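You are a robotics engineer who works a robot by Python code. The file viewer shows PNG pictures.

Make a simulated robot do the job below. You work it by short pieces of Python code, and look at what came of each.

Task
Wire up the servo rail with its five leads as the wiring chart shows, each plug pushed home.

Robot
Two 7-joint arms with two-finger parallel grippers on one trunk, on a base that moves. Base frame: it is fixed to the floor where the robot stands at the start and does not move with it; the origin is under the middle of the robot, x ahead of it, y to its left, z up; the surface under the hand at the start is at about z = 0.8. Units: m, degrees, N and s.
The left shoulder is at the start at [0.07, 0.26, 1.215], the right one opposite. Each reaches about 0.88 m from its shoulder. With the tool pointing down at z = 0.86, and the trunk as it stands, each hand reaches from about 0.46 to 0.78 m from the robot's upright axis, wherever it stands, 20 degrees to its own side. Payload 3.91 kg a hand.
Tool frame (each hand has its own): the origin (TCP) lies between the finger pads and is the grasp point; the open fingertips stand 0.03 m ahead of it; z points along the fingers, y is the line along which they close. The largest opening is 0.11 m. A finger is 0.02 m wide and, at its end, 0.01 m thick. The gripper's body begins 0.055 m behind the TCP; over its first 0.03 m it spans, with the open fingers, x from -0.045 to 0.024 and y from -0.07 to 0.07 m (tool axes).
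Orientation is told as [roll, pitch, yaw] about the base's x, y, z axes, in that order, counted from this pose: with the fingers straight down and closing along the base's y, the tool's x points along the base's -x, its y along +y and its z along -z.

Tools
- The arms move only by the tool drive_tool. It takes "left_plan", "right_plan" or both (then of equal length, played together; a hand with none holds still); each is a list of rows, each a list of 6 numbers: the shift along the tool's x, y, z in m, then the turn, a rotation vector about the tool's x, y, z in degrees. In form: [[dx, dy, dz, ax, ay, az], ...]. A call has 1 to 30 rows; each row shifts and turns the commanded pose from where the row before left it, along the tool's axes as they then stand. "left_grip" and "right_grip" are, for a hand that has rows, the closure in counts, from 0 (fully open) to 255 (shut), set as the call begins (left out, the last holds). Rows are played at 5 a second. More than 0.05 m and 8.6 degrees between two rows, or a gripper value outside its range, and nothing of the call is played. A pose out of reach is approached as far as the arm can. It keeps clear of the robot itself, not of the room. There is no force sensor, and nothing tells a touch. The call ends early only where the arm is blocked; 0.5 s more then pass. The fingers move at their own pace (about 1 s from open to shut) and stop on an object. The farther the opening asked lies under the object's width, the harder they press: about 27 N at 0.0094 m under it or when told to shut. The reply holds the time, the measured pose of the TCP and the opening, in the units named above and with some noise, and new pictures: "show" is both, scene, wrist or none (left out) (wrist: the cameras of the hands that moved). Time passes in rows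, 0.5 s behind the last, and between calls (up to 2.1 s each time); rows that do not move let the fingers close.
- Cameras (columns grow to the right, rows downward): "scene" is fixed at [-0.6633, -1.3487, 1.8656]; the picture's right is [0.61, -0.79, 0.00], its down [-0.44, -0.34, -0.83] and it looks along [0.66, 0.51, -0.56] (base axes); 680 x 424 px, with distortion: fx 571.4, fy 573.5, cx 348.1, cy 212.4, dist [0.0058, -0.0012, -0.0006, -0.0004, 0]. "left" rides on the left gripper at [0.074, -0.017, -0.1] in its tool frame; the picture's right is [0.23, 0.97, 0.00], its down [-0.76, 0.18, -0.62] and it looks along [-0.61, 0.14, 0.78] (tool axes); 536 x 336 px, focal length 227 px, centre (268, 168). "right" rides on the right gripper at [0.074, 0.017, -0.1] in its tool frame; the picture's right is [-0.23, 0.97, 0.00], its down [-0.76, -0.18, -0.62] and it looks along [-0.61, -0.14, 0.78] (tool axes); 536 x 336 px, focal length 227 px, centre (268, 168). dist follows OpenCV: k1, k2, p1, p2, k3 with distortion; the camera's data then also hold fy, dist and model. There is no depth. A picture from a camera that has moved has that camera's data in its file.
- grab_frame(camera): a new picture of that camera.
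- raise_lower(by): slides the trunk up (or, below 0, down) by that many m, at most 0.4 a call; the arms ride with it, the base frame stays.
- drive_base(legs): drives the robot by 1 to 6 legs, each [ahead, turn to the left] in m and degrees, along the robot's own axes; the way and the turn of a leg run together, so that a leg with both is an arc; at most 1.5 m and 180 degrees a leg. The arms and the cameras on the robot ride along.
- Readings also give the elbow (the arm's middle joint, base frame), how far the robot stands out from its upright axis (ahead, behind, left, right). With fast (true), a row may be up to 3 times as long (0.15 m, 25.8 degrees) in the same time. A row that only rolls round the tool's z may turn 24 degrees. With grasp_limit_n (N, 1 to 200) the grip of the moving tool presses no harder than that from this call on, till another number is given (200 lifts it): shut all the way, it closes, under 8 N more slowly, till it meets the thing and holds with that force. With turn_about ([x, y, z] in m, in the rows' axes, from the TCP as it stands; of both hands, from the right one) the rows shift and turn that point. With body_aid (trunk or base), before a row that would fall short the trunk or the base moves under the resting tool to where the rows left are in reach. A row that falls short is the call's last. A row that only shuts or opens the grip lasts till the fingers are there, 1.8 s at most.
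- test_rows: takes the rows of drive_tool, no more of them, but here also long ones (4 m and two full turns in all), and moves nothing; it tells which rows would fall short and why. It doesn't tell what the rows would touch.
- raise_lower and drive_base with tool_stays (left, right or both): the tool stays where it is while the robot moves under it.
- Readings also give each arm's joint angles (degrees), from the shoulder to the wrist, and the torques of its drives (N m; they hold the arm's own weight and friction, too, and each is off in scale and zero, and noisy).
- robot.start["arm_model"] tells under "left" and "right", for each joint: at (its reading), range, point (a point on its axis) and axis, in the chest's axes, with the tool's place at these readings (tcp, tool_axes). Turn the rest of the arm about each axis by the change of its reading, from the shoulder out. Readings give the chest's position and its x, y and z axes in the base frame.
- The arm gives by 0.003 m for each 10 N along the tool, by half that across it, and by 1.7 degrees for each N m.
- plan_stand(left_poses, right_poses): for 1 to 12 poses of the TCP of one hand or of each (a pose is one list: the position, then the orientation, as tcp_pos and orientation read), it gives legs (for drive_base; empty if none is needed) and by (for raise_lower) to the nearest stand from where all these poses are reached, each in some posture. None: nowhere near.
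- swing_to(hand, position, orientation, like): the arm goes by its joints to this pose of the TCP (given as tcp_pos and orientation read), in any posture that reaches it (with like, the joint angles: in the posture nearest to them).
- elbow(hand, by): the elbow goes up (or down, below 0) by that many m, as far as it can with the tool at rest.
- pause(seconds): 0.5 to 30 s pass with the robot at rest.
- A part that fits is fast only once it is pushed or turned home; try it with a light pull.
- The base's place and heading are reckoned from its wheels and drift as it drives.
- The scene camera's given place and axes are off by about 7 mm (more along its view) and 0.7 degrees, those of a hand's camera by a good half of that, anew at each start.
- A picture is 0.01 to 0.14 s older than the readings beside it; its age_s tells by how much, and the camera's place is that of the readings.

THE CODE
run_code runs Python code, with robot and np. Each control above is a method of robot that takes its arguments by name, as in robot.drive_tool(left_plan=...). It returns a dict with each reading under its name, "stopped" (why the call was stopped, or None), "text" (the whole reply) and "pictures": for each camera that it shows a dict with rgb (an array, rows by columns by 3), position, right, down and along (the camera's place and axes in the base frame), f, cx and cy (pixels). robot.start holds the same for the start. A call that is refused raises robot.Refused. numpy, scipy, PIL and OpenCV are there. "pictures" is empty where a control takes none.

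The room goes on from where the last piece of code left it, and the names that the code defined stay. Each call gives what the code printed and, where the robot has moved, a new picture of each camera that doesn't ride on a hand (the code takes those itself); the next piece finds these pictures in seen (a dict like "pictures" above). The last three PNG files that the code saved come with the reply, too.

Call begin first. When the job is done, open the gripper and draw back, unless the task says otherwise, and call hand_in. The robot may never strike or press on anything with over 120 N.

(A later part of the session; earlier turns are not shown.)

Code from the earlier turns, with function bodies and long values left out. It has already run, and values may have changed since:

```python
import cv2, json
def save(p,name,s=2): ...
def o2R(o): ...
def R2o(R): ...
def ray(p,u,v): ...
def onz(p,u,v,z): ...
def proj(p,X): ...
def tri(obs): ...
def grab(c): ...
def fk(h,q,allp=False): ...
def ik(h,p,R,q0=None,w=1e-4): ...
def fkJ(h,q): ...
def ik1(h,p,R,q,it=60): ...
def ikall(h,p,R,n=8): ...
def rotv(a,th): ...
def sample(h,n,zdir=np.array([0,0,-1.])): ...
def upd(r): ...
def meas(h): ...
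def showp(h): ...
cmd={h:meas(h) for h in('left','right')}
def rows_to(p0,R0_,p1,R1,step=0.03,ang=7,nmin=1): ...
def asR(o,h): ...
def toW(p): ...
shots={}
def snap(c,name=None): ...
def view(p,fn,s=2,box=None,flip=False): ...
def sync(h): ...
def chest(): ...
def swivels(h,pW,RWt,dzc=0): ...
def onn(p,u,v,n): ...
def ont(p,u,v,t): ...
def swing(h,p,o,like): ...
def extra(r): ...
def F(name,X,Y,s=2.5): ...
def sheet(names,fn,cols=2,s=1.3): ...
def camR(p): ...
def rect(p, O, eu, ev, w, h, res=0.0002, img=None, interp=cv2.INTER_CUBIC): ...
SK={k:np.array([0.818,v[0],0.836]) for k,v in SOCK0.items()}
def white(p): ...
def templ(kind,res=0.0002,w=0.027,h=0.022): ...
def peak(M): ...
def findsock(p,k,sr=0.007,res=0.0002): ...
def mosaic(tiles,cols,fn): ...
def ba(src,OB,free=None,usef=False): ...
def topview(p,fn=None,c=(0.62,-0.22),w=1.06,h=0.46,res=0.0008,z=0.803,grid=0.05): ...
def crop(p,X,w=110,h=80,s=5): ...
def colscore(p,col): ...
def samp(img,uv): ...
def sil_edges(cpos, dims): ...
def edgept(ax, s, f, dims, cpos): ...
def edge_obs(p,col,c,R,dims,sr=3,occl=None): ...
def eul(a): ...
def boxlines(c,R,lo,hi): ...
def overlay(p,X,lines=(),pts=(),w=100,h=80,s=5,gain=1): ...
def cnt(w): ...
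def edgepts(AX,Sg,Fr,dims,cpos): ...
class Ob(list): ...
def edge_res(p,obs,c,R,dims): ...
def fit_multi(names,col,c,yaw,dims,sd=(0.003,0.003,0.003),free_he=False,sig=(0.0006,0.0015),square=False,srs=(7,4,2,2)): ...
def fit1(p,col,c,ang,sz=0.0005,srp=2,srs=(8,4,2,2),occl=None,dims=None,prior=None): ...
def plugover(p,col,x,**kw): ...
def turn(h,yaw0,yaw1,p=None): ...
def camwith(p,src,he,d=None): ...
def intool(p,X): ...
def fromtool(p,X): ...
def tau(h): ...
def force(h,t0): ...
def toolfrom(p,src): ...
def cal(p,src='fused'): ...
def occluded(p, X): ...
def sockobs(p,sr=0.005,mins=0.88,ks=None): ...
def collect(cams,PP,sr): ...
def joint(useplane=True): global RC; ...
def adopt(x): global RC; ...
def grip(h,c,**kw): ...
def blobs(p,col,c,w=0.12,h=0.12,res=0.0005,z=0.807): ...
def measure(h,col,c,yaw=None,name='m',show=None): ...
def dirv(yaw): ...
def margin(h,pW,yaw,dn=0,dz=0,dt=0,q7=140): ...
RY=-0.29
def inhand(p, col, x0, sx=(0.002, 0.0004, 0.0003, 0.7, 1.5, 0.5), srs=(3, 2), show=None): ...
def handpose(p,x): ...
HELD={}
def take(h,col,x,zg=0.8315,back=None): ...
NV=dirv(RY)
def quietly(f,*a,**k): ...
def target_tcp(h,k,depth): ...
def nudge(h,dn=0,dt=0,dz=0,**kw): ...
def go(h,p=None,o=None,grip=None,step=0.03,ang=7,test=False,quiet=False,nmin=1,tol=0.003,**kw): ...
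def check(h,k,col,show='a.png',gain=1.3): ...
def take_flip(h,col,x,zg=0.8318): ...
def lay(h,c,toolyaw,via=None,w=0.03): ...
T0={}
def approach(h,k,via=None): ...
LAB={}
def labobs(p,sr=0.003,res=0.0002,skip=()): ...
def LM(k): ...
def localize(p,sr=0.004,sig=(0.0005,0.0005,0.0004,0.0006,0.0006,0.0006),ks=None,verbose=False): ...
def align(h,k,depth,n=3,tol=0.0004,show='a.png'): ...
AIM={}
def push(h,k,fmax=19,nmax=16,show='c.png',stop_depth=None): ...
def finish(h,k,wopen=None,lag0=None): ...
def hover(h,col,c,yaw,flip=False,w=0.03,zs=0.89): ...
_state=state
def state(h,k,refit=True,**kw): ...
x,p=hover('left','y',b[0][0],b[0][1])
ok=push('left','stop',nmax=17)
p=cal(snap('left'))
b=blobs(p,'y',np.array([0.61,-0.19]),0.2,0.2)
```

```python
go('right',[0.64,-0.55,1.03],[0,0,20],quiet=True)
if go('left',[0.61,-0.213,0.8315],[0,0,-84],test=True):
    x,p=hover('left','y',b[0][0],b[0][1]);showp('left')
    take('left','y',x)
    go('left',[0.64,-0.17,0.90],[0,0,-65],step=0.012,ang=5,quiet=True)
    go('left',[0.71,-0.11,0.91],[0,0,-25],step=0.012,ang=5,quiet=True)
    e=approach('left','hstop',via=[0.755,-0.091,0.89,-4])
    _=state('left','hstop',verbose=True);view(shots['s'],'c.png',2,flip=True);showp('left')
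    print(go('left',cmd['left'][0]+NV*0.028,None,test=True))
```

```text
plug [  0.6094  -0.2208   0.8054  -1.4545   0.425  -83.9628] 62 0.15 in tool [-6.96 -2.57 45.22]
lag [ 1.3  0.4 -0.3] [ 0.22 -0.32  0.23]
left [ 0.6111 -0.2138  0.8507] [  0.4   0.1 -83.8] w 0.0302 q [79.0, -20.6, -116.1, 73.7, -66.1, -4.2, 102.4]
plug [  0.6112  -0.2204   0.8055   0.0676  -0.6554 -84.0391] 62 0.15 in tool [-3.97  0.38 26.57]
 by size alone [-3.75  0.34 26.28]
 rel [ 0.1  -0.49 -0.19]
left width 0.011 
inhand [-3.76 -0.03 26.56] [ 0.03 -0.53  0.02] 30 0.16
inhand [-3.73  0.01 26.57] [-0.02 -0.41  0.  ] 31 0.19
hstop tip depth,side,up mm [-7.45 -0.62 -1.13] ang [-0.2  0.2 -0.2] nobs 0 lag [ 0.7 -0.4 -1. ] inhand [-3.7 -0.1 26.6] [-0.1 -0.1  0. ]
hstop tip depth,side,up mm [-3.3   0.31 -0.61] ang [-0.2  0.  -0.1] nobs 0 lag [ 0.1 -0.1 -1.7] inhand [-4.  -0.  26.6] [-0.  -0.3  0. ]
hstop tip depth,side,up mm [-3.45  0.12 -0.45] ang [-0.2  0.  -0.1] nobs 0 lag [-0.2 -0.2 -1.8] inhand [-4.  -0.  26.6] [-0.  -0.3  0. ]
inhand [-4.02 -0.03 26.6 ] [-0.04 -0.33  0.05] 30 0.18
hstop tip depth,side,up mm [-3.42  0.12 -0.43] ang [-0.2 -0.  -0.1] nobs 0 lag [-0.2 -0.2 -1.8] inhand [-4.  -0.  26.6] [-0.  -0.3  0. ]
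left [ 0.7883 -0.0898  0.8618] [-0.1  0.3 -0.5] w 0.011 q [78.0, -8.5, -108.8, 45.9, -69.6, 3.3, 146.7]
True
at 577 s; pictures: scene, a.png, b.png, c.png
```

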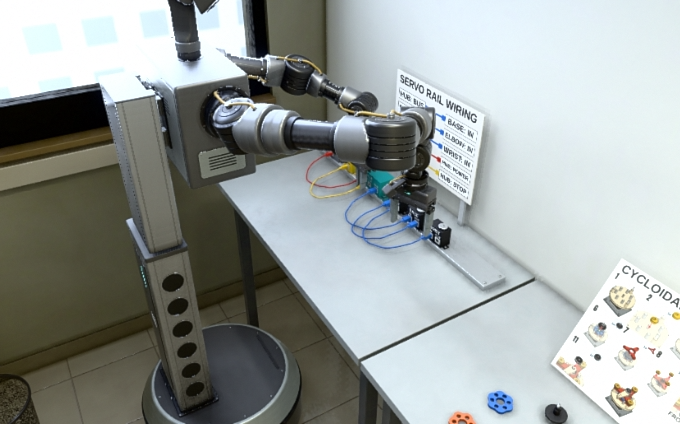

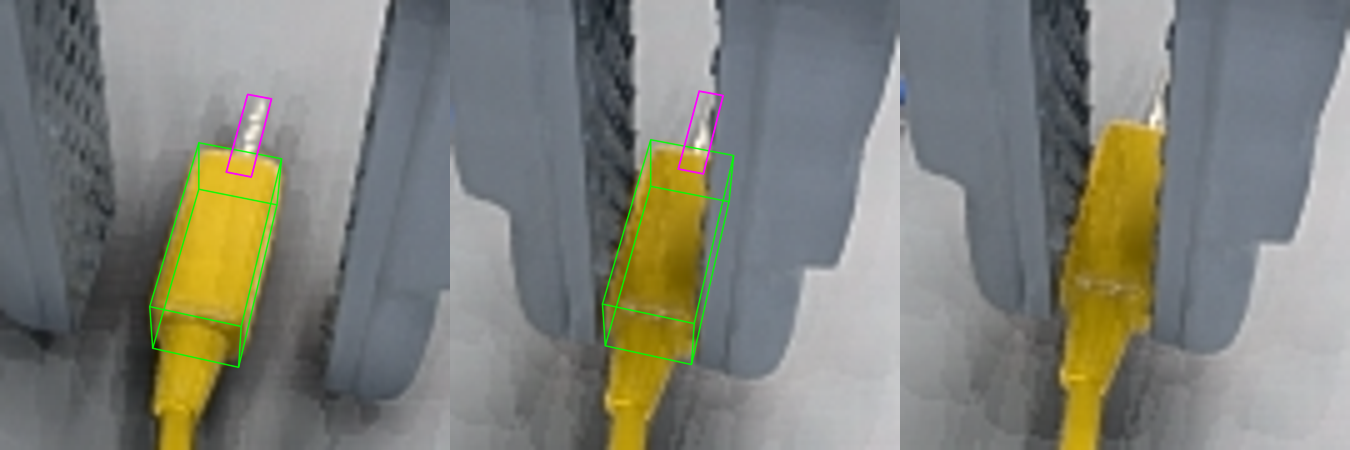

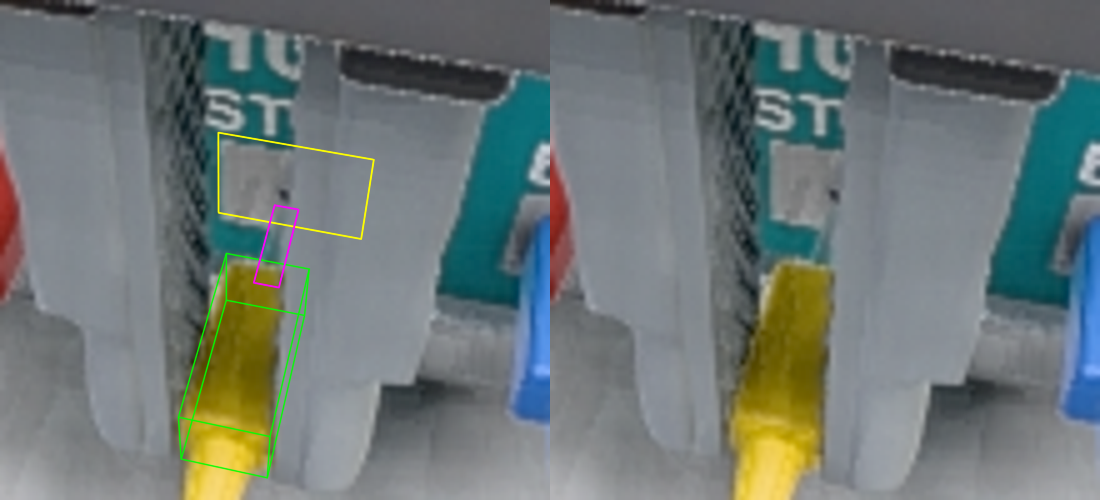

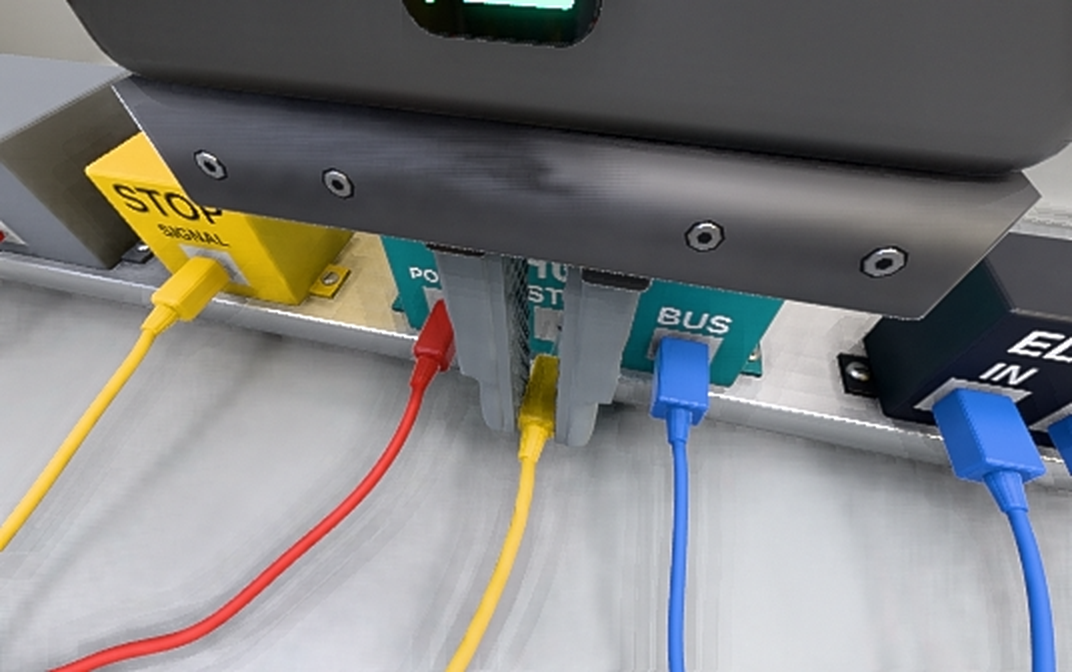

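```python
def labobs(p,sr=0.003,res=0.0002,skip=()):
    out=[];g=p['rgb'].astype(np.float32).mean(2)
    for k in LAB:
        O=SK[k]+[0,0,0.014];v=O-p['position'];d=np.linalg.norm(v);uv=proj(p,O)
        if d>0.27 or v[0]/d<0.3 or v@p['along']<0.05 or not(25<uv[0]<511 and 15<uv[1]<321) or any(occluded(p,O+[0,a*0.009,c*0.004]) for a in(-1,0,1) for c in(-1,1)): continue
        A=rect(p,O,[0,-1,0],[0,0,-1],0.028+2*sr,0.014+2*sr,res,img=g)
        Tm=cv2.GaussianBlur(LAB[k],(0,0),2)
        i,j,s=peak(cv2.matchTemplate(A[:-8,10:-10],Tm[:-8,10:-10],cv2.TM_CCOEFF_NORMED))
        if s>0.7: out.append(('L'+k,proj(p,O+np.array([0,-(i*res-sr),-(j*res-sr)])),s))
    return out
_=state('left','hstop',verbose=True,show='a.png')
e,x,p=align('left','hstop',-0.003,n=4,show='b.png');T0['left']=tau('left');print(AIM)
```

```text
[('Lstop', 0.84), ('Lein', 0.88)] d [0.59 0.58 0.86] [ 0.01 -0.   -0.  ] res [ 0.05  0.23  0.02 -0.01]
inhand [-3.99 -0.03 26.6 ] [-0.04 -0.31  0.05] 31 0.18
hstop tip depth,side,up mm [-2.87  0.71  0.42] ang [-0.2 -0.  -0.1] nobs 2 lag [ 0.4  0.4 -1. ] inhand [-4.  -0.  26.6] [-0.  -0.3  0.1]
hstop tip depth,side,up mm [-2.84  0.71  0.43] ang [-0.2 -0.  -0.1] nobs 2 lag [ 0.4  0.4 -1. ] inhand [-4.  -0.  26.6] [-0.  -0.3  0. ]
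hstop tip depth,side,up mm [-2.14 -0.76  0.27] ang [-0.1  0.  -0.2] nobs 2 lag [ 1.3 -0.3 -0.7] inhand [-4.  -0.  26.6] [-0.  -0.3  0. ]
hstop tip depth,side,up mm [-3.03 -0.66  0.07] ang [-0.2  0.1 -0.2] nobs 2 lag [ 1.  -0.6 -0.7] inhand [-3.9 -0.  26.6] [-0.1 -0.2  0. ]
{'left': array([ 0.    ,  0.0002, -0.    ])}
at 578 s; pictures: scene, a.png, b.png
```

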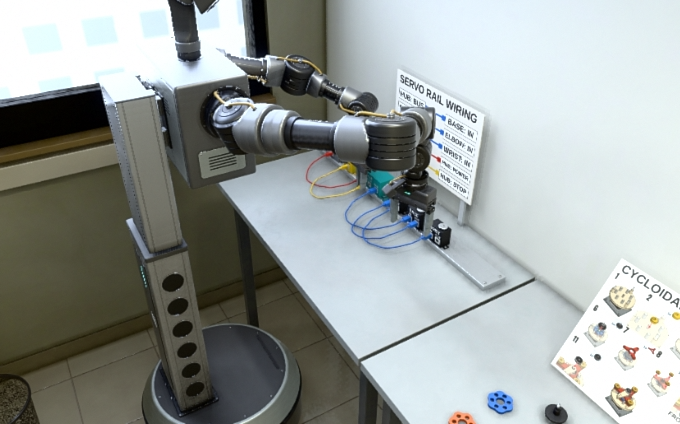

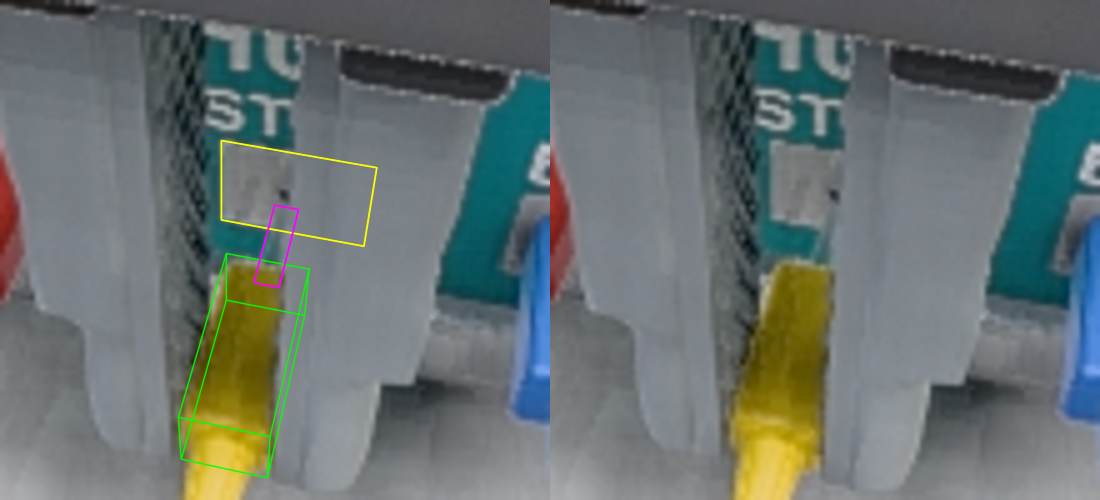

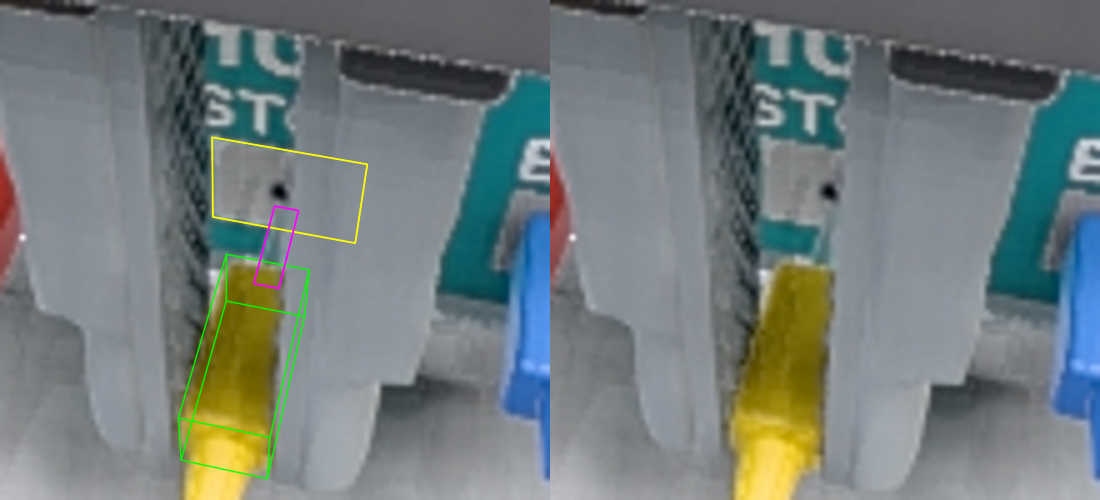

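```python
AIM['left']=np.array([0,0.00035,0.0001])
ok=push('left','hstop',nmax=19,fmax=26);print(ok)
```

```text
hstop tip depth,side,up mm [-0.92  0.34  0.77] ang [-0.1 -0.1 -0.1] nobs 2 lag [ 1.  -0.  -0.2] inhand [-4.  -0.  26.6] [-0.  -0.3  0.1]
   F [ 0.8 -1.  -1.8]
hstop tip depth,side,up mm [ 0.64 -0.3   0.55] ang [-0.2  0.  -0.2] nobs 2 lag [ 0.6 -0.6 -0.4] inhand [-3.9 -0.  26.6] [-0.1 -0.3  0.1]
   F [ 1.5 -0.7 -0.4]
hstop tip depth,side,up mm [ 1.58 -0.08  1.09] ang [-0.2 -0.  -0.1] nobs 2 lag [-0.4 -0.5  0.2] inhand [-3.9 -0.  26.6] [-0.1 -0.3  0.1]
   F [ 2.7 -1.4 -1.5]
hstop tip depth,side,up mm [ 3.54 -0.12  1.03] ang [-0.1  0.1  0.1] nobs 2 lag [-0.4 -0.6  0.2] inhand [-3.9 -0.  26.6] [-0.1 -0.3  0.1]
   F [ 4.4 -0.4 -1.7]
hstop tip depth,side,up mm [ 6.39 -0.17  1.08] ang [-0.1  0.1  0. ] nobs 2 lag [ 0.3 -0.6  0.2] inhand [-4.  -0.  26.6] [-0.1 -0.3  0.1]
   F [ 3.4 -1.3 -2.7]
hstop tip depth,side,up mm [ 7.04 -0.02  1.18] ang [-0.2  0.3 -0.2] nobs 2 lag [-1.  -0.3  0.4] inhand [-4.  -0.  26.6] [-0.1 -0.3  0.1]
   F [ 5.3 -1.4 -1. ]
hstop tip depth,side,up mm [8.   0.01 1.08] ang [-0.1  0.4 -0.2] nobs 2 lag [-2.  -0.3  0.3] inhand [-4.  -0.  26.6] [-0.1 -0.3  0.1]
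   F [ 7.9 -1.4 -1.9]
hstop tip depth,side,up mm [9.14 0.02 1.08] ang [-0.2  0.3 -0.1] nobs 2 lag [-3.  -0.4  0.3] inhand [-4.1  0.  26.6] [-0.1 -0.4  0.1]
   F [ 9.9 -0.6  0.2]
hstop tip depth,side,up mm [11.86 -0.    1.14] ang [-0.   0.2 -0. ] nobs 2 lag [-2.3 -0.5  0.3] inhand [-4.2  0.  26.6] [-0.1 -0.4  0.1]
   F [ 9.7 -1.3 -0.3]
hstop tip depth,side,up mm [13.4   0.44  0.73] ang [-0.1  0.3 -0.2] nobs 1 lag [-2.7  0.  -0.1] inhand [-4.1  0.1 26.6] [-0.1 -0.5  0.1]
   F [10.6 -1.7 -1.9]
hstop tip depth,side,up mm [13.42 -0.05  1.01] ang [-0.1  0.5 -0.1] nobs 2 lag [-4.6 -0.5  0.4] inhand [-4.2  0.1 26.6] [-0.1 -0.4  0.1]
   F [15.1 -2.  -0.4]
hstop tip depth,side,up mm [13.46  0.26  0.64] ang [-0.   0.8 -0.1] nobs 1 lag [-6.5 -0.2  0.1] inhand [-4.2  0.1 26.6] [-0.1 -0.5  0.1]
   F [21.1 -2.7 -0.1]
hstop tip depth,side,up mm [13.53  0.03  0.86] ang [-0.1  0.9 -0.1] nobs 1 lag [-8.3 -0.5  0.4] inhand [-4.2  0.1 26.6] [-0.1 -0.5  0.2]
   F [23.5 -3.   1.6]
hstop tip depth,side,up mm [13.57 -0.04  0.76] ang [-0.   1.2 -0. ] nobs 1 lag [-10.1  -0.5   0.5] inhand [-4.1  0.1 26.6] [-0.1 -0.5  0.1]
   F [28.5 -3.2  3.2]
True
at 586 s; pictures: scene, c.png
```

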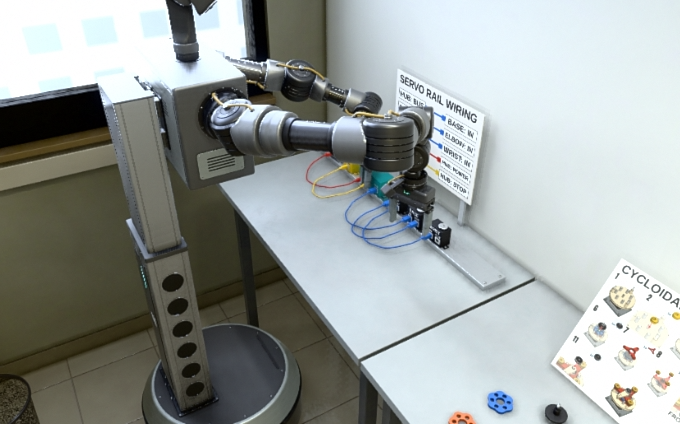

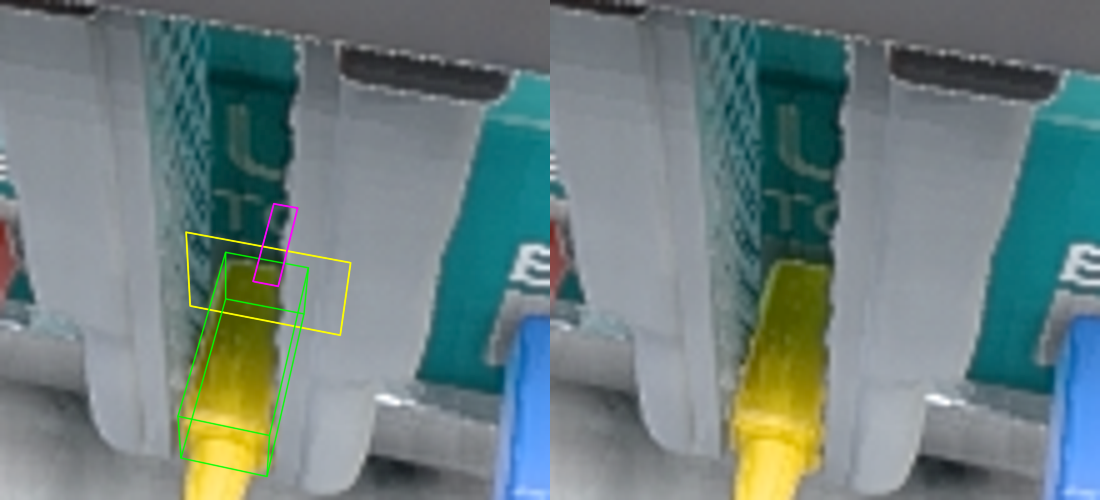

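```python
finish('left','hstop')
go('left',[0.785,-0.09,0.91],[0,0,-10],grip=cnt(0.09),quiet=True)
p1=check('left','hstop','y',None);check('left','hpow','r',None)
go('left',[0.785,0.0545,0.91],[0,0,-10],quiet=True)
p2=check('left','stop','y',None)
mosaic([overlay(p,SK[k]-NV*0.006,w=80,h=80,s=8,gain=1.2) for p,k in((p1,'hstop'),(p2,'stop'))],2,'a.png')
go('left',[0.78,0.05,0.95],[0,0,-50],quiet=True)
tl=[]
for k in('stop','hstop'):
    P=[0.81,SK[k][1]+0.005,0.945]
    if go('left',P,[0,0,-90],test=True):
        go('left',P,[0,0,-90],quiet=True);p=check('left',k,'y',None);shots['side'+k]=p
        tl.append(overlay(p,SK[k]-NV*0.006,w=80,h=80,s=8,gain=1.2))
mosaic(tl,2,'b.png')
```

```text
hstop tip depth,side,up mm [13.7   0.18  0.67] ang [-0.3 -0.2 -0.1] nobs 1 lag [ 2.2 -0.2 -0.4] inhand [-4.2  0.1 26.6] [-0.1 -0.5  0.2]
   pull F [-0.1  0.2 -2. ] moved out mm -0.1
hstop tip depth,side,up mm [13.71 -0.18  0.8 ] ang [ 0.   0.9 -0.1] nobs 2 lag [-8.6 -0.7  0.4] inhand [-4.2  0.1 26.6] [-0.1 -0.5  0.1]
   reseat F [22.6 -2.3  5.4]
left width 0.017 
hstop body gap mm 0.76 side -0.01 [ 0.  -0.  -0.4] 62 0.27 nobs 4
hpow body gap mm 0.53 side 0.26 [ 0.   0.  -0.2] 62 0.22 nobs 4
stop body gap mm 1.05 side -0.07 [-0.   0.  -0.2] 62 0.18 nobs 3
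stop body gap mm 1.83 side -0.48 [ 0.1 -0.1  0.3] 61 0.25 nobs 0
hstop body gap mm 1.38 side -0.10 [ 0.2  0.3 -0.3] 61 0.3 nobs 0
at 599 s; pictures: scene, a.png, b.png
```

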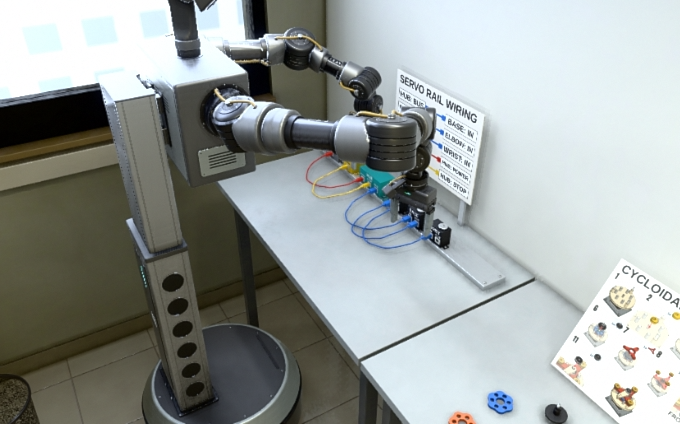

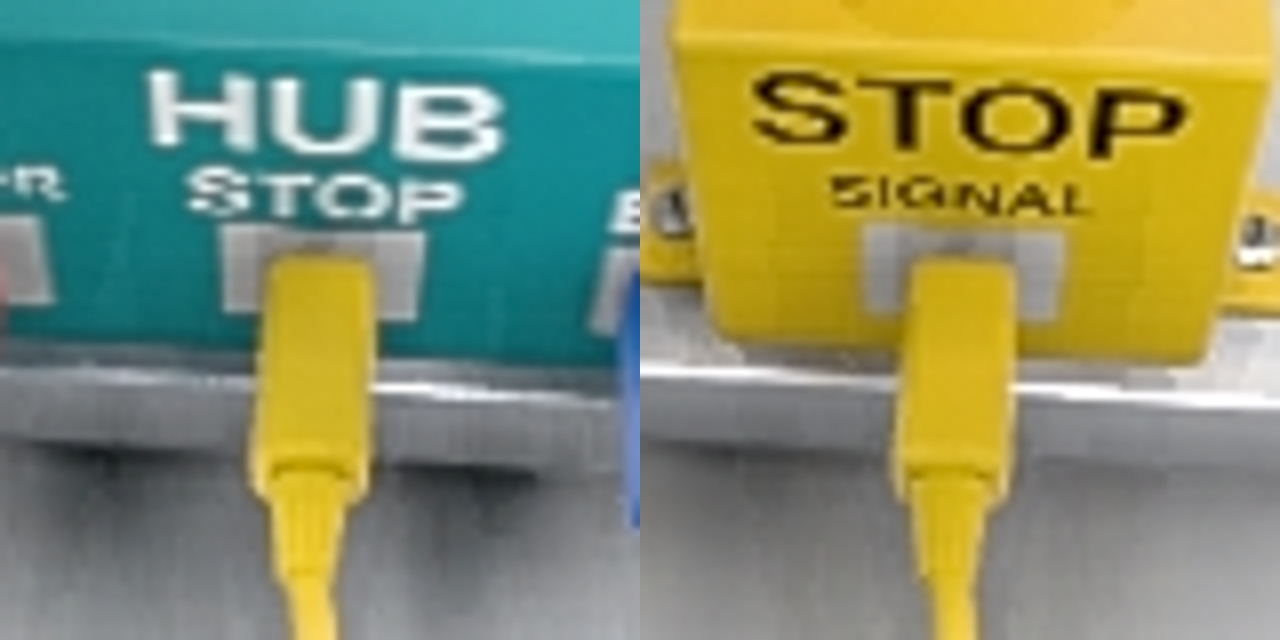

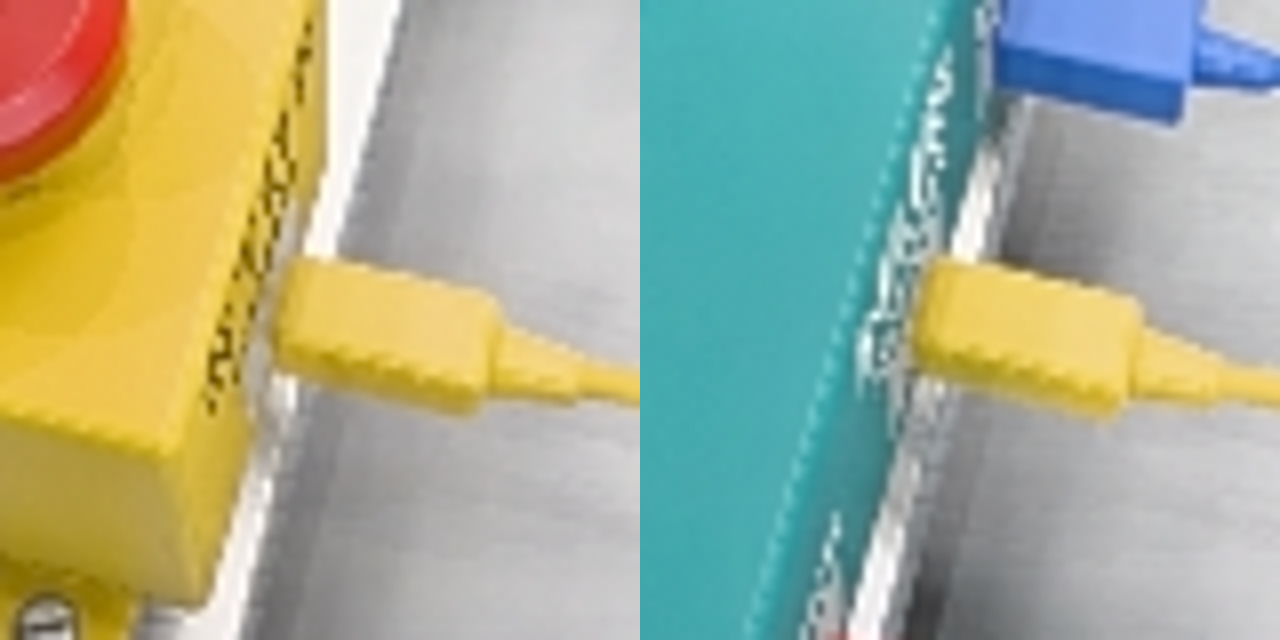

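```python
go('left',[0.75,0.02,0.97],[0,0,-100],quiet=True,grip=cnt(0.06))
turn('left',-100,-270)
tl=[]
for k,t in(('sup',0.19),('stop',0.075),('hstop',-0.06)):
    P=[SK[k][0]-0.0165,t,0.945]
    go('left',[0.78,t,0.96],[0,0,90],quiet=True)
    if go('left',P,[0,0,90],test=True):
        go('left',P,[0,0,90],quiet=True);p=cal(snap('left'));shots['edge'+k]=p;print(k,p['position'],SK[k])
        A=rect(p,[SK[k][0]-0.012,SK[k][1],0.838],[-1,0,0],[0,-1,0],0.06,0.12,0.00012).copy();tl.append(A)
go('left',[0.75,0.0,0.97],[0,0,90],quiet=True)
mosaic(tl,3,'a.png')
```

```text
sup [0.8236 0.1166 1.0443] [0.8237 0.1692 0.8362]
stop [0.8236 0.0017 1.0446] [0.8233 0.0542 0.836 ]
hstop [ 0.8222 -0.1322  1.0456] [ 0.8225 -0.0905  0.8361]
at 614 s; pictures: scene, a.png
```

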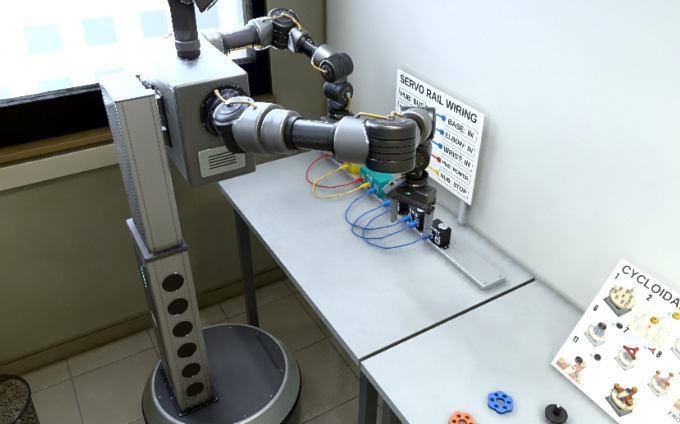

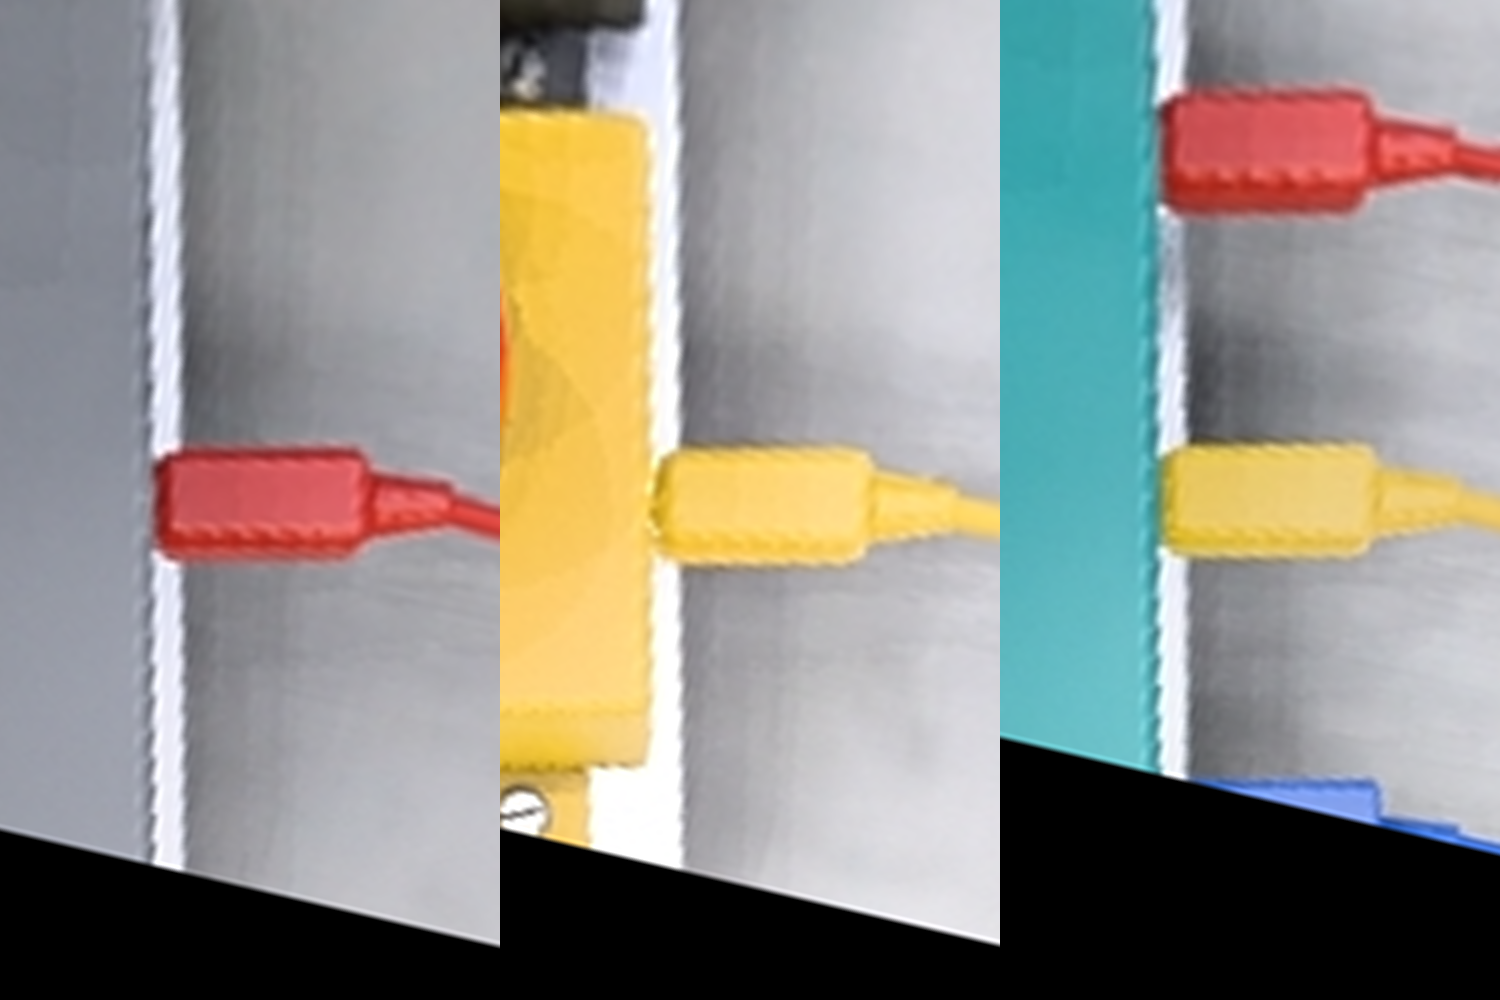

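```python
go('left',[0.74,0.05,0.96],[0,0,90],quiet=True,grip=cnt(0.024))
turn('left',-270,RY)
HELD['left']=dict(col='y',x0=np.array([-0.005,0,0.0255,0,0,0]),x=np.array([-0.005,0,0.0255,0,0,0]),freeze=True)
tp=target_tcp('left','stop',0.0132)
go('left',tp+[-0.004,0,0.04],[0,0,RY],quiet=True);l1=cal(snap('left'))['T'][0]-cmd['left'][0]
go('left',tp+[-0.002,0,0.02],None,quiet=True);q,_,_=localize(snap('left'),0.003,ks=[]);l2=q['T'][0]-cmd['left'][0];print(l1*1e3,l2*1e3,R2o(q['T'][1]))
cmd['left']=(cmd['left'][0]+(l1+l2)/2,cmd['left'][1])
go('left',tp,None,step=0.006,quiet=True)
e,x,p=state('left','stop',show='a.png');showp('left')
```

```text
left at [0.743  0.0488 0.9591] [ 0.2  0.  -0.4] err mm [ 3.  -1.2 -0.9] [ 0.2 -0.  -0.1] w 0.0246 q [  92   19 -108   93  -72    1  164]
[-0.1189 -2.4534 -0.4136] [ 0.7938 -2.1435 -0.7911] [ 0.1477  0.0575 -0.5731]
stop tip depth,side,up mm [13.62  0.6   0.12] ang [ 0.1  0.1 -0.2] nobs 2 lag [0.5 0.7 0.2] inhand [-5.   0.  25.5] [0. 0. 0.]
left [0.8051 0.0548 0.8616] [ 0.1  0.1 -0.5] w 0.0246 q [81.8, 10.9, -113.8, 63.3, -63.8, 3.7, 144.8]
at 626 s; pictures: scene, a.png
```

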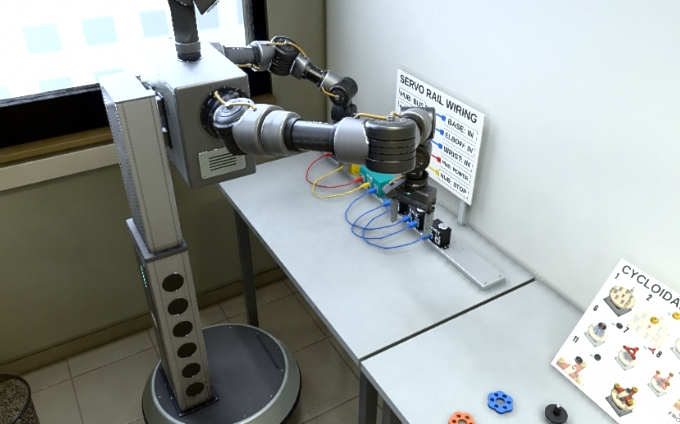

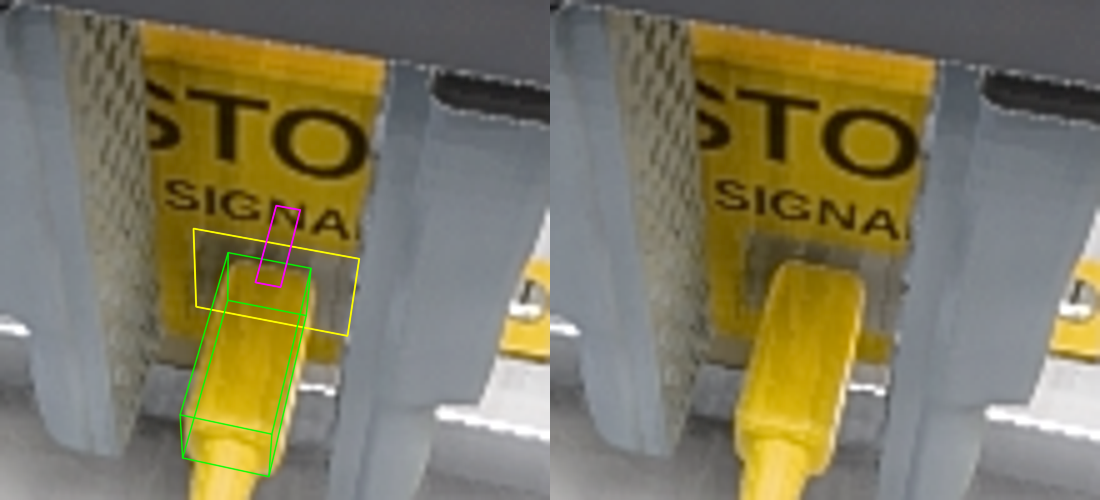

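```python
nudge('left',0,-0.0005,0);T0['left']=tau('left')
grip('left',255);e0,x,p=state('left','stop');n=0
for i in range(7):
    nudge('left',0.002);n+=1;e,x,p=state('left','stop');Fv=force('left',T0['left']);print('   F',Fv.round(1))
    if Fv[0]>25: break
nudge('left',-0.002*n+0.0015,step=0.004);e,x,p=state('left','stop');print('   F',force('left',T0['left']).round(1))
grip('left',cnt(0.019));nudge('left',-0.004,0,0.035,step=0.008)
go('left',[0.785,0.0545,0.91],[0,0,-10],grip=cnt(0.09),quiet=True)
p3=check('left','stop','y',None)
mosaic([overlay(p,SK['stop']-NV*0.006,w=80,h=80,s=8,gain=1.2) for p in(p2,p3)],2,'a.png')
```

```text
left width 0.0108 
stop tip depth,side,up mm [13.66  0.35 -0.1 ] ang [ 0.1  0.1 -0.2] nobs 2 lag [ 0.5  0.9 -0.1] inhand [-5.   0.  25.5] [0. 0. 0.]
stop tip depth,side,up mm [13.66  0.32 -0.12] ang [ 0.1  0.3 -0.2] nobs 2 lag [-1.4  0.9  0. ] inhand [-5.   0.  25.5] [0. 0. 0.]
   F [ 4.3 -0.4  1.4]
stop tip depth,side,up mm [13.72  0.28 -0.16] ang [ 0.1  0.5 -0.4] nobs 2 lag [-3.2  0.9  0.1] inhand [-5.   0.  25.5] [0. 0. 0.]
   F [ 8.5 -0.5  1.4]
stop tip depth,side,up mm [13.92  0.17 -0.22] ang [ 0.2  0.7 -0.4] nobs 2 lag [-5.   0.8  0.2] inhand [-5.   0.  25.5] [0. 0. 0.]
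   F [14.1 -1.2  2.1]
stop tip depth,side,up mm [13.91  0.18 -0.18] ang [ 0.2  0.9 -0.4] nobs 2 lag [-6.9  0.8  0.3] inhand [-5.   0.  25.5] [0. 0. 0.]
   F [17.7 -0.7  2.2]
stop tip depth,side,up mm [13.93  0.15 -0.26] ang [ 0.2  1.1 -0.3] nobs 2 lag [-8.7  0.8  0.4] inhand [-5.   0.  25.5] [0. 0. 0.]
   F [21.7 -0.2  4.1]
stop tip depth,side,up mm [13.99  0.12 -0.34] ang [ 0.1  1.3 -0.4] nobs 2 lag [-10.6   0.8   0.4] inhand [-5.   0.  25.5] [0. 0. 0.]
   F [25.   0.3  4.7]
stop tip depth,side,up mm [14.11  0.05 -0.56] ang [ 0.2  1.6 -0.4] nobs 2 lag [-12.4   0.7   0.3] inhand [-5.   0.  25.5] [0. 0. 0.]
   F [30.2  0.4  6.1]
stop tip depth,side,up mm [14.19  0.11 -0.47] ang [ 0.   0.5 -0.4] nobs 2 lag [-0.3  0.8 -0.2] inhand [-5.   0.  25.5] [0. 0. 0.]
   F [ 4.7 -0.1  1.7]
left width 0.0187 
stop body gap mm 0.86 side 0.36 [-0.  -0.  -0.8] 62 0.24 nobs 2
at 635 s; pictures: scene, a.png
```

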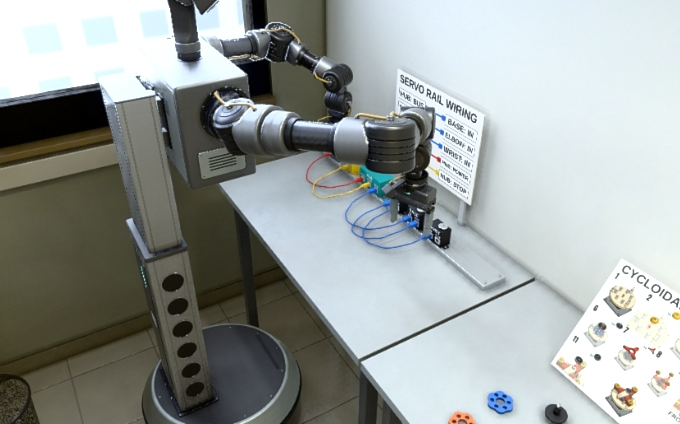

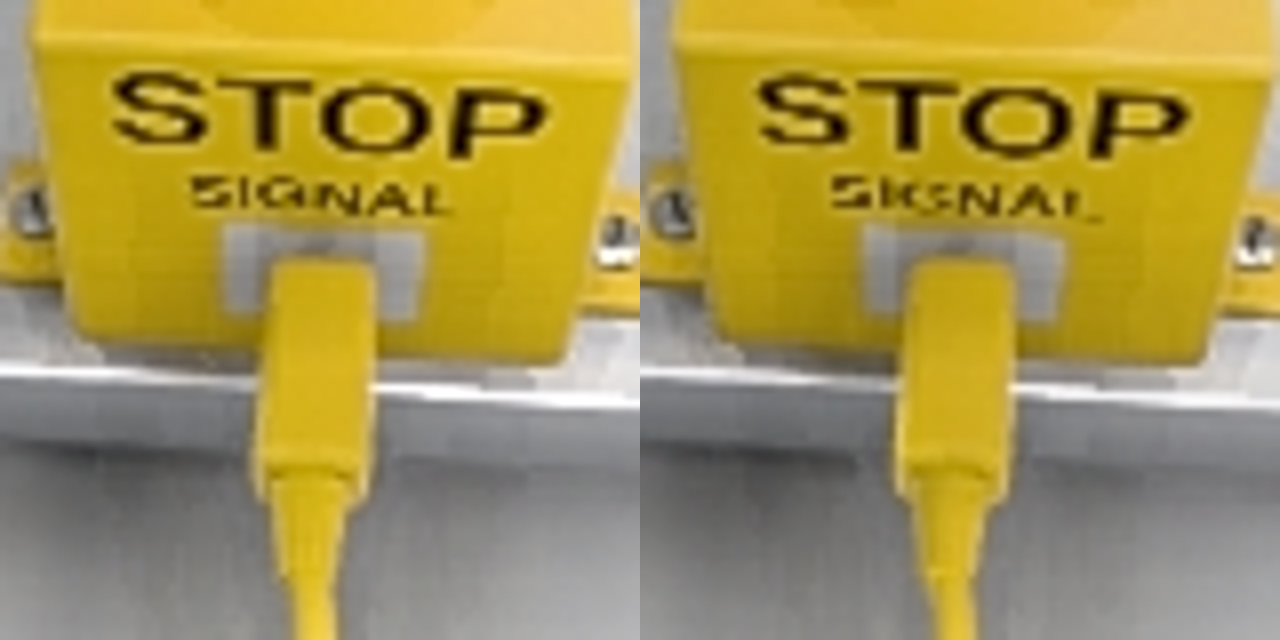

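```python
go('left',[0.74,0.06,0.96],[0,0,-20],quiet=True,grip=0)
go('left',[0.70,0.06,0.98],[0,-5,-15],quiet=True);pl_=cal(snap('left'));view(pl_,'a.png',2.2,flip=True)
go('left',[0.60,0.18,1.08],[0,0,-30],quiet=True)
go('right',[0.72,-0.43,0.96],[0,0,10],quiet=True,grip=0,tol=0.005)
for t,ks in((-0.43,['win']),(-0.345,['bin','bout']),(-0.24,['ein','eout']),(-0.135,['hbus'])):
    go('right',[0.785,t,0.91],[0,0,10],quiet=True,tol=0.005)
    for k in ks: check('right',k,'b',None)
go('right',[0.72,-0.27,0.98],[0,0,12],quiet=True,tol=0.005)
go('right',[0.69,-0.29,1.0],[0,-5,15],quiet=True,tol=0.005);pr_=cal(snap('right'));view(pr_,'b.png',2.2,flip=True)
go('right',[0.56,-0.52,1.12],[0,0,20],quiet=True,tol=0.005)
upd(robot.pause(seconds=2));showp('left');showp('right')
view(snap('scene'),'c.png',4,box=(270,50,560,310))
```

```text
left at [0.601  0.1848 1.0796] [ -0.   -0.1 -30. ] err mm [ 1.   4.8 -0.4] [-0.  -0.1 -0. ] w 0.1099 q [ 117   44 -116  137  -71    8  150]
win body gap mm 0.34 side 0.19 [1.  0.1 0.3] 69 0.24 nobs 4
bin body gap mm 0.28 side -0.12 [-0.5 -0.  -0.1] 69 0.21 nobs 4
bout body gap mm 0.26 side -0.33 [0.1 0.1 0.2] 69 0.21 nobs 4
ein body gap mm 0.40 side 0.19 [-0.9 -0.  -0.4] 69 0.25 nobs 5
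eout body gap mm 0.33 side 0.01 [ 0.2 -0.   0.3] 69 0.22 nobs 5
hbus body gap mm 0.62 side 0.20 [ 0.1  0.  -0.3] 69 0.27 nobs 4
left [0.6008 0.1819 1.0783] [ -0.1  -0.1 -30. ] w 0.1099 q [117.2, 44.2, -116.8, 136.6, -71.2, 8.0, 149.5]
right [ 0.5611 -0.519   1.1201] [ 0.1 -0.4 20. ] w 0.11 q [138.0, 66.7, -129.7, 135.9, -81.1, 15.8, 133.8]
at 653 s; pictures: scene, a.png, b.png, c.png
```

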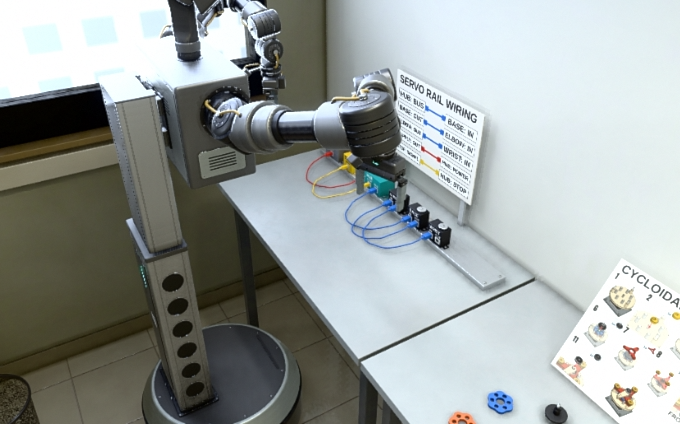

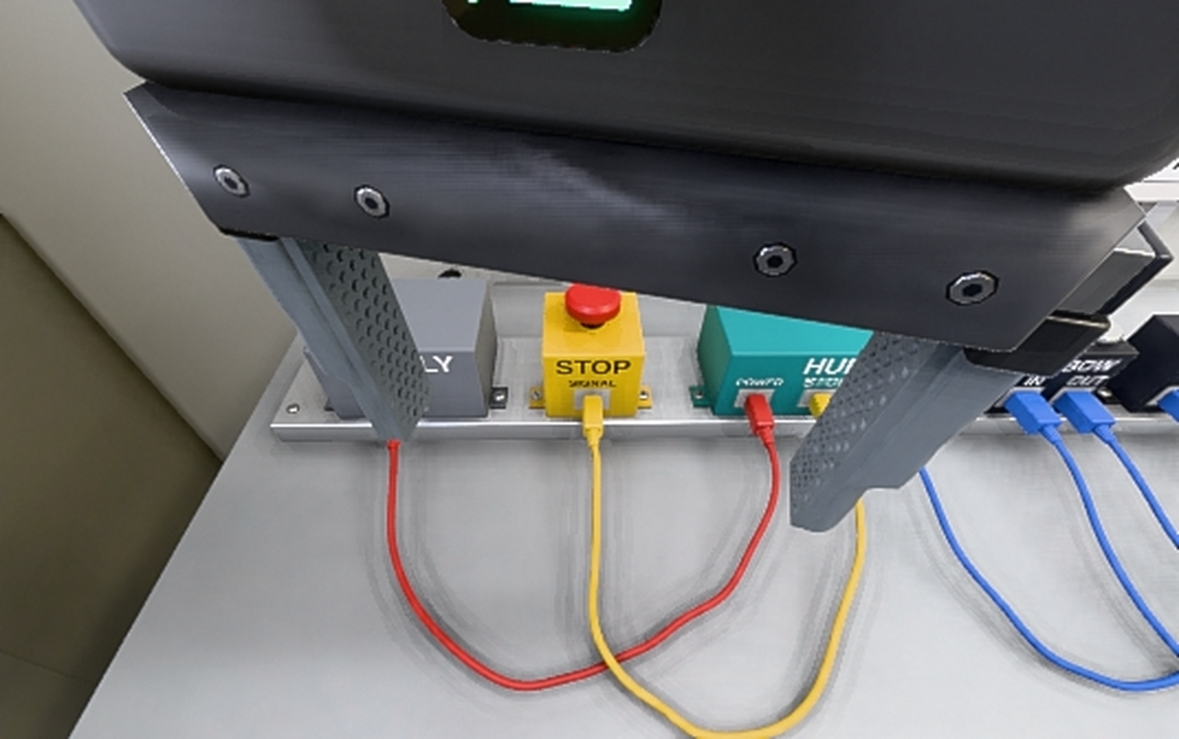

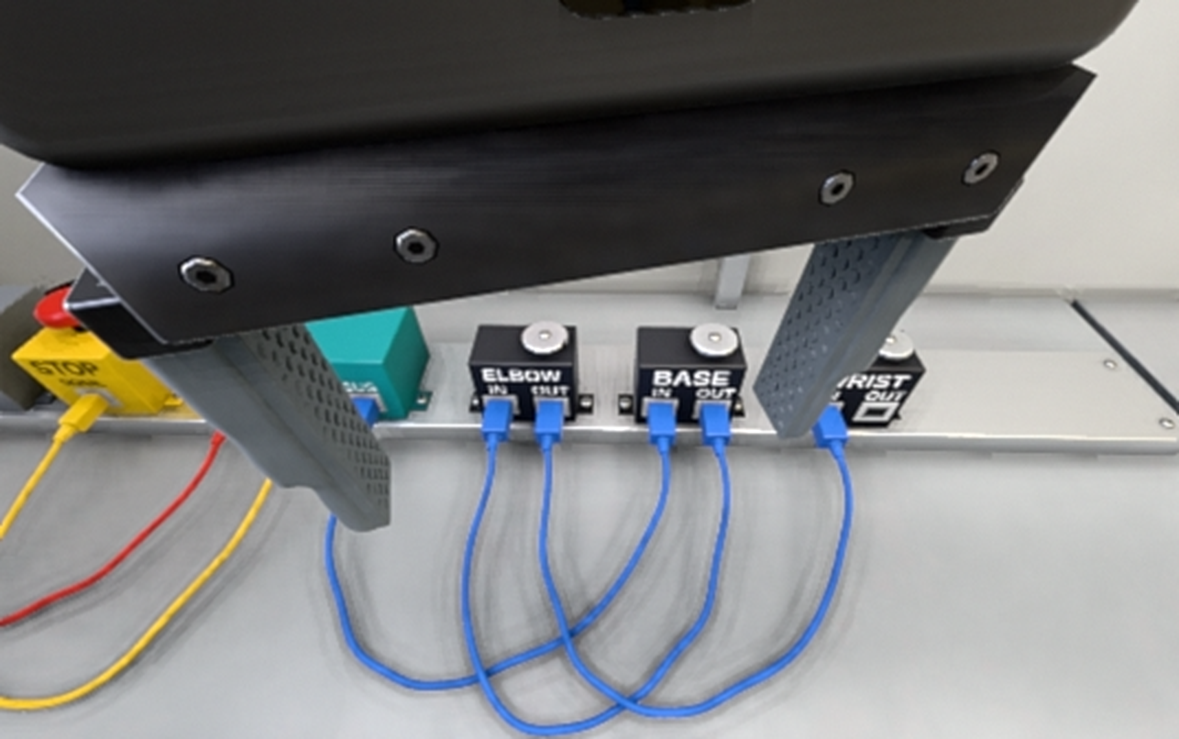

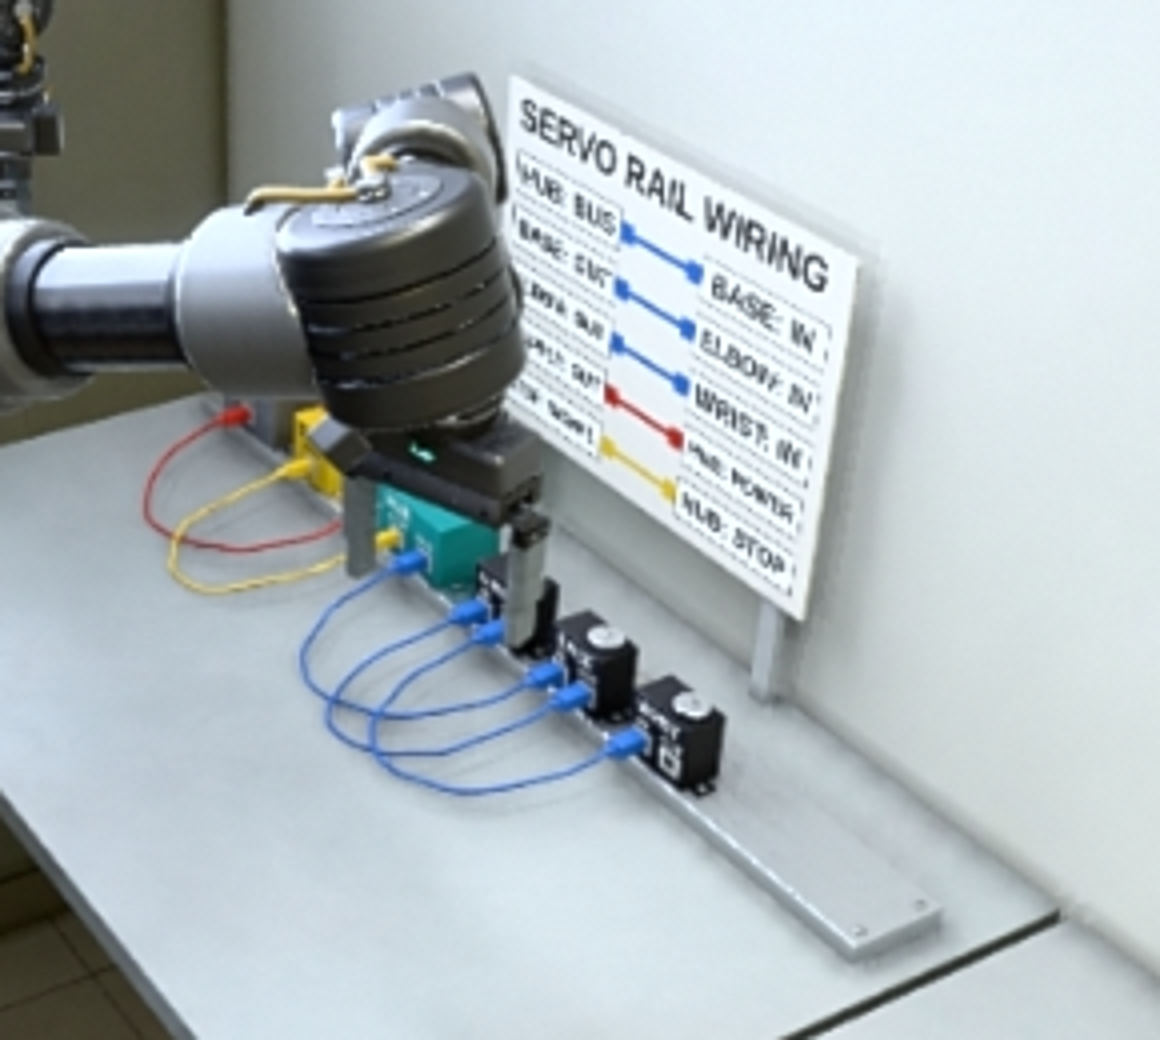

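Request:
hand_in()

```text
Handed in.
```

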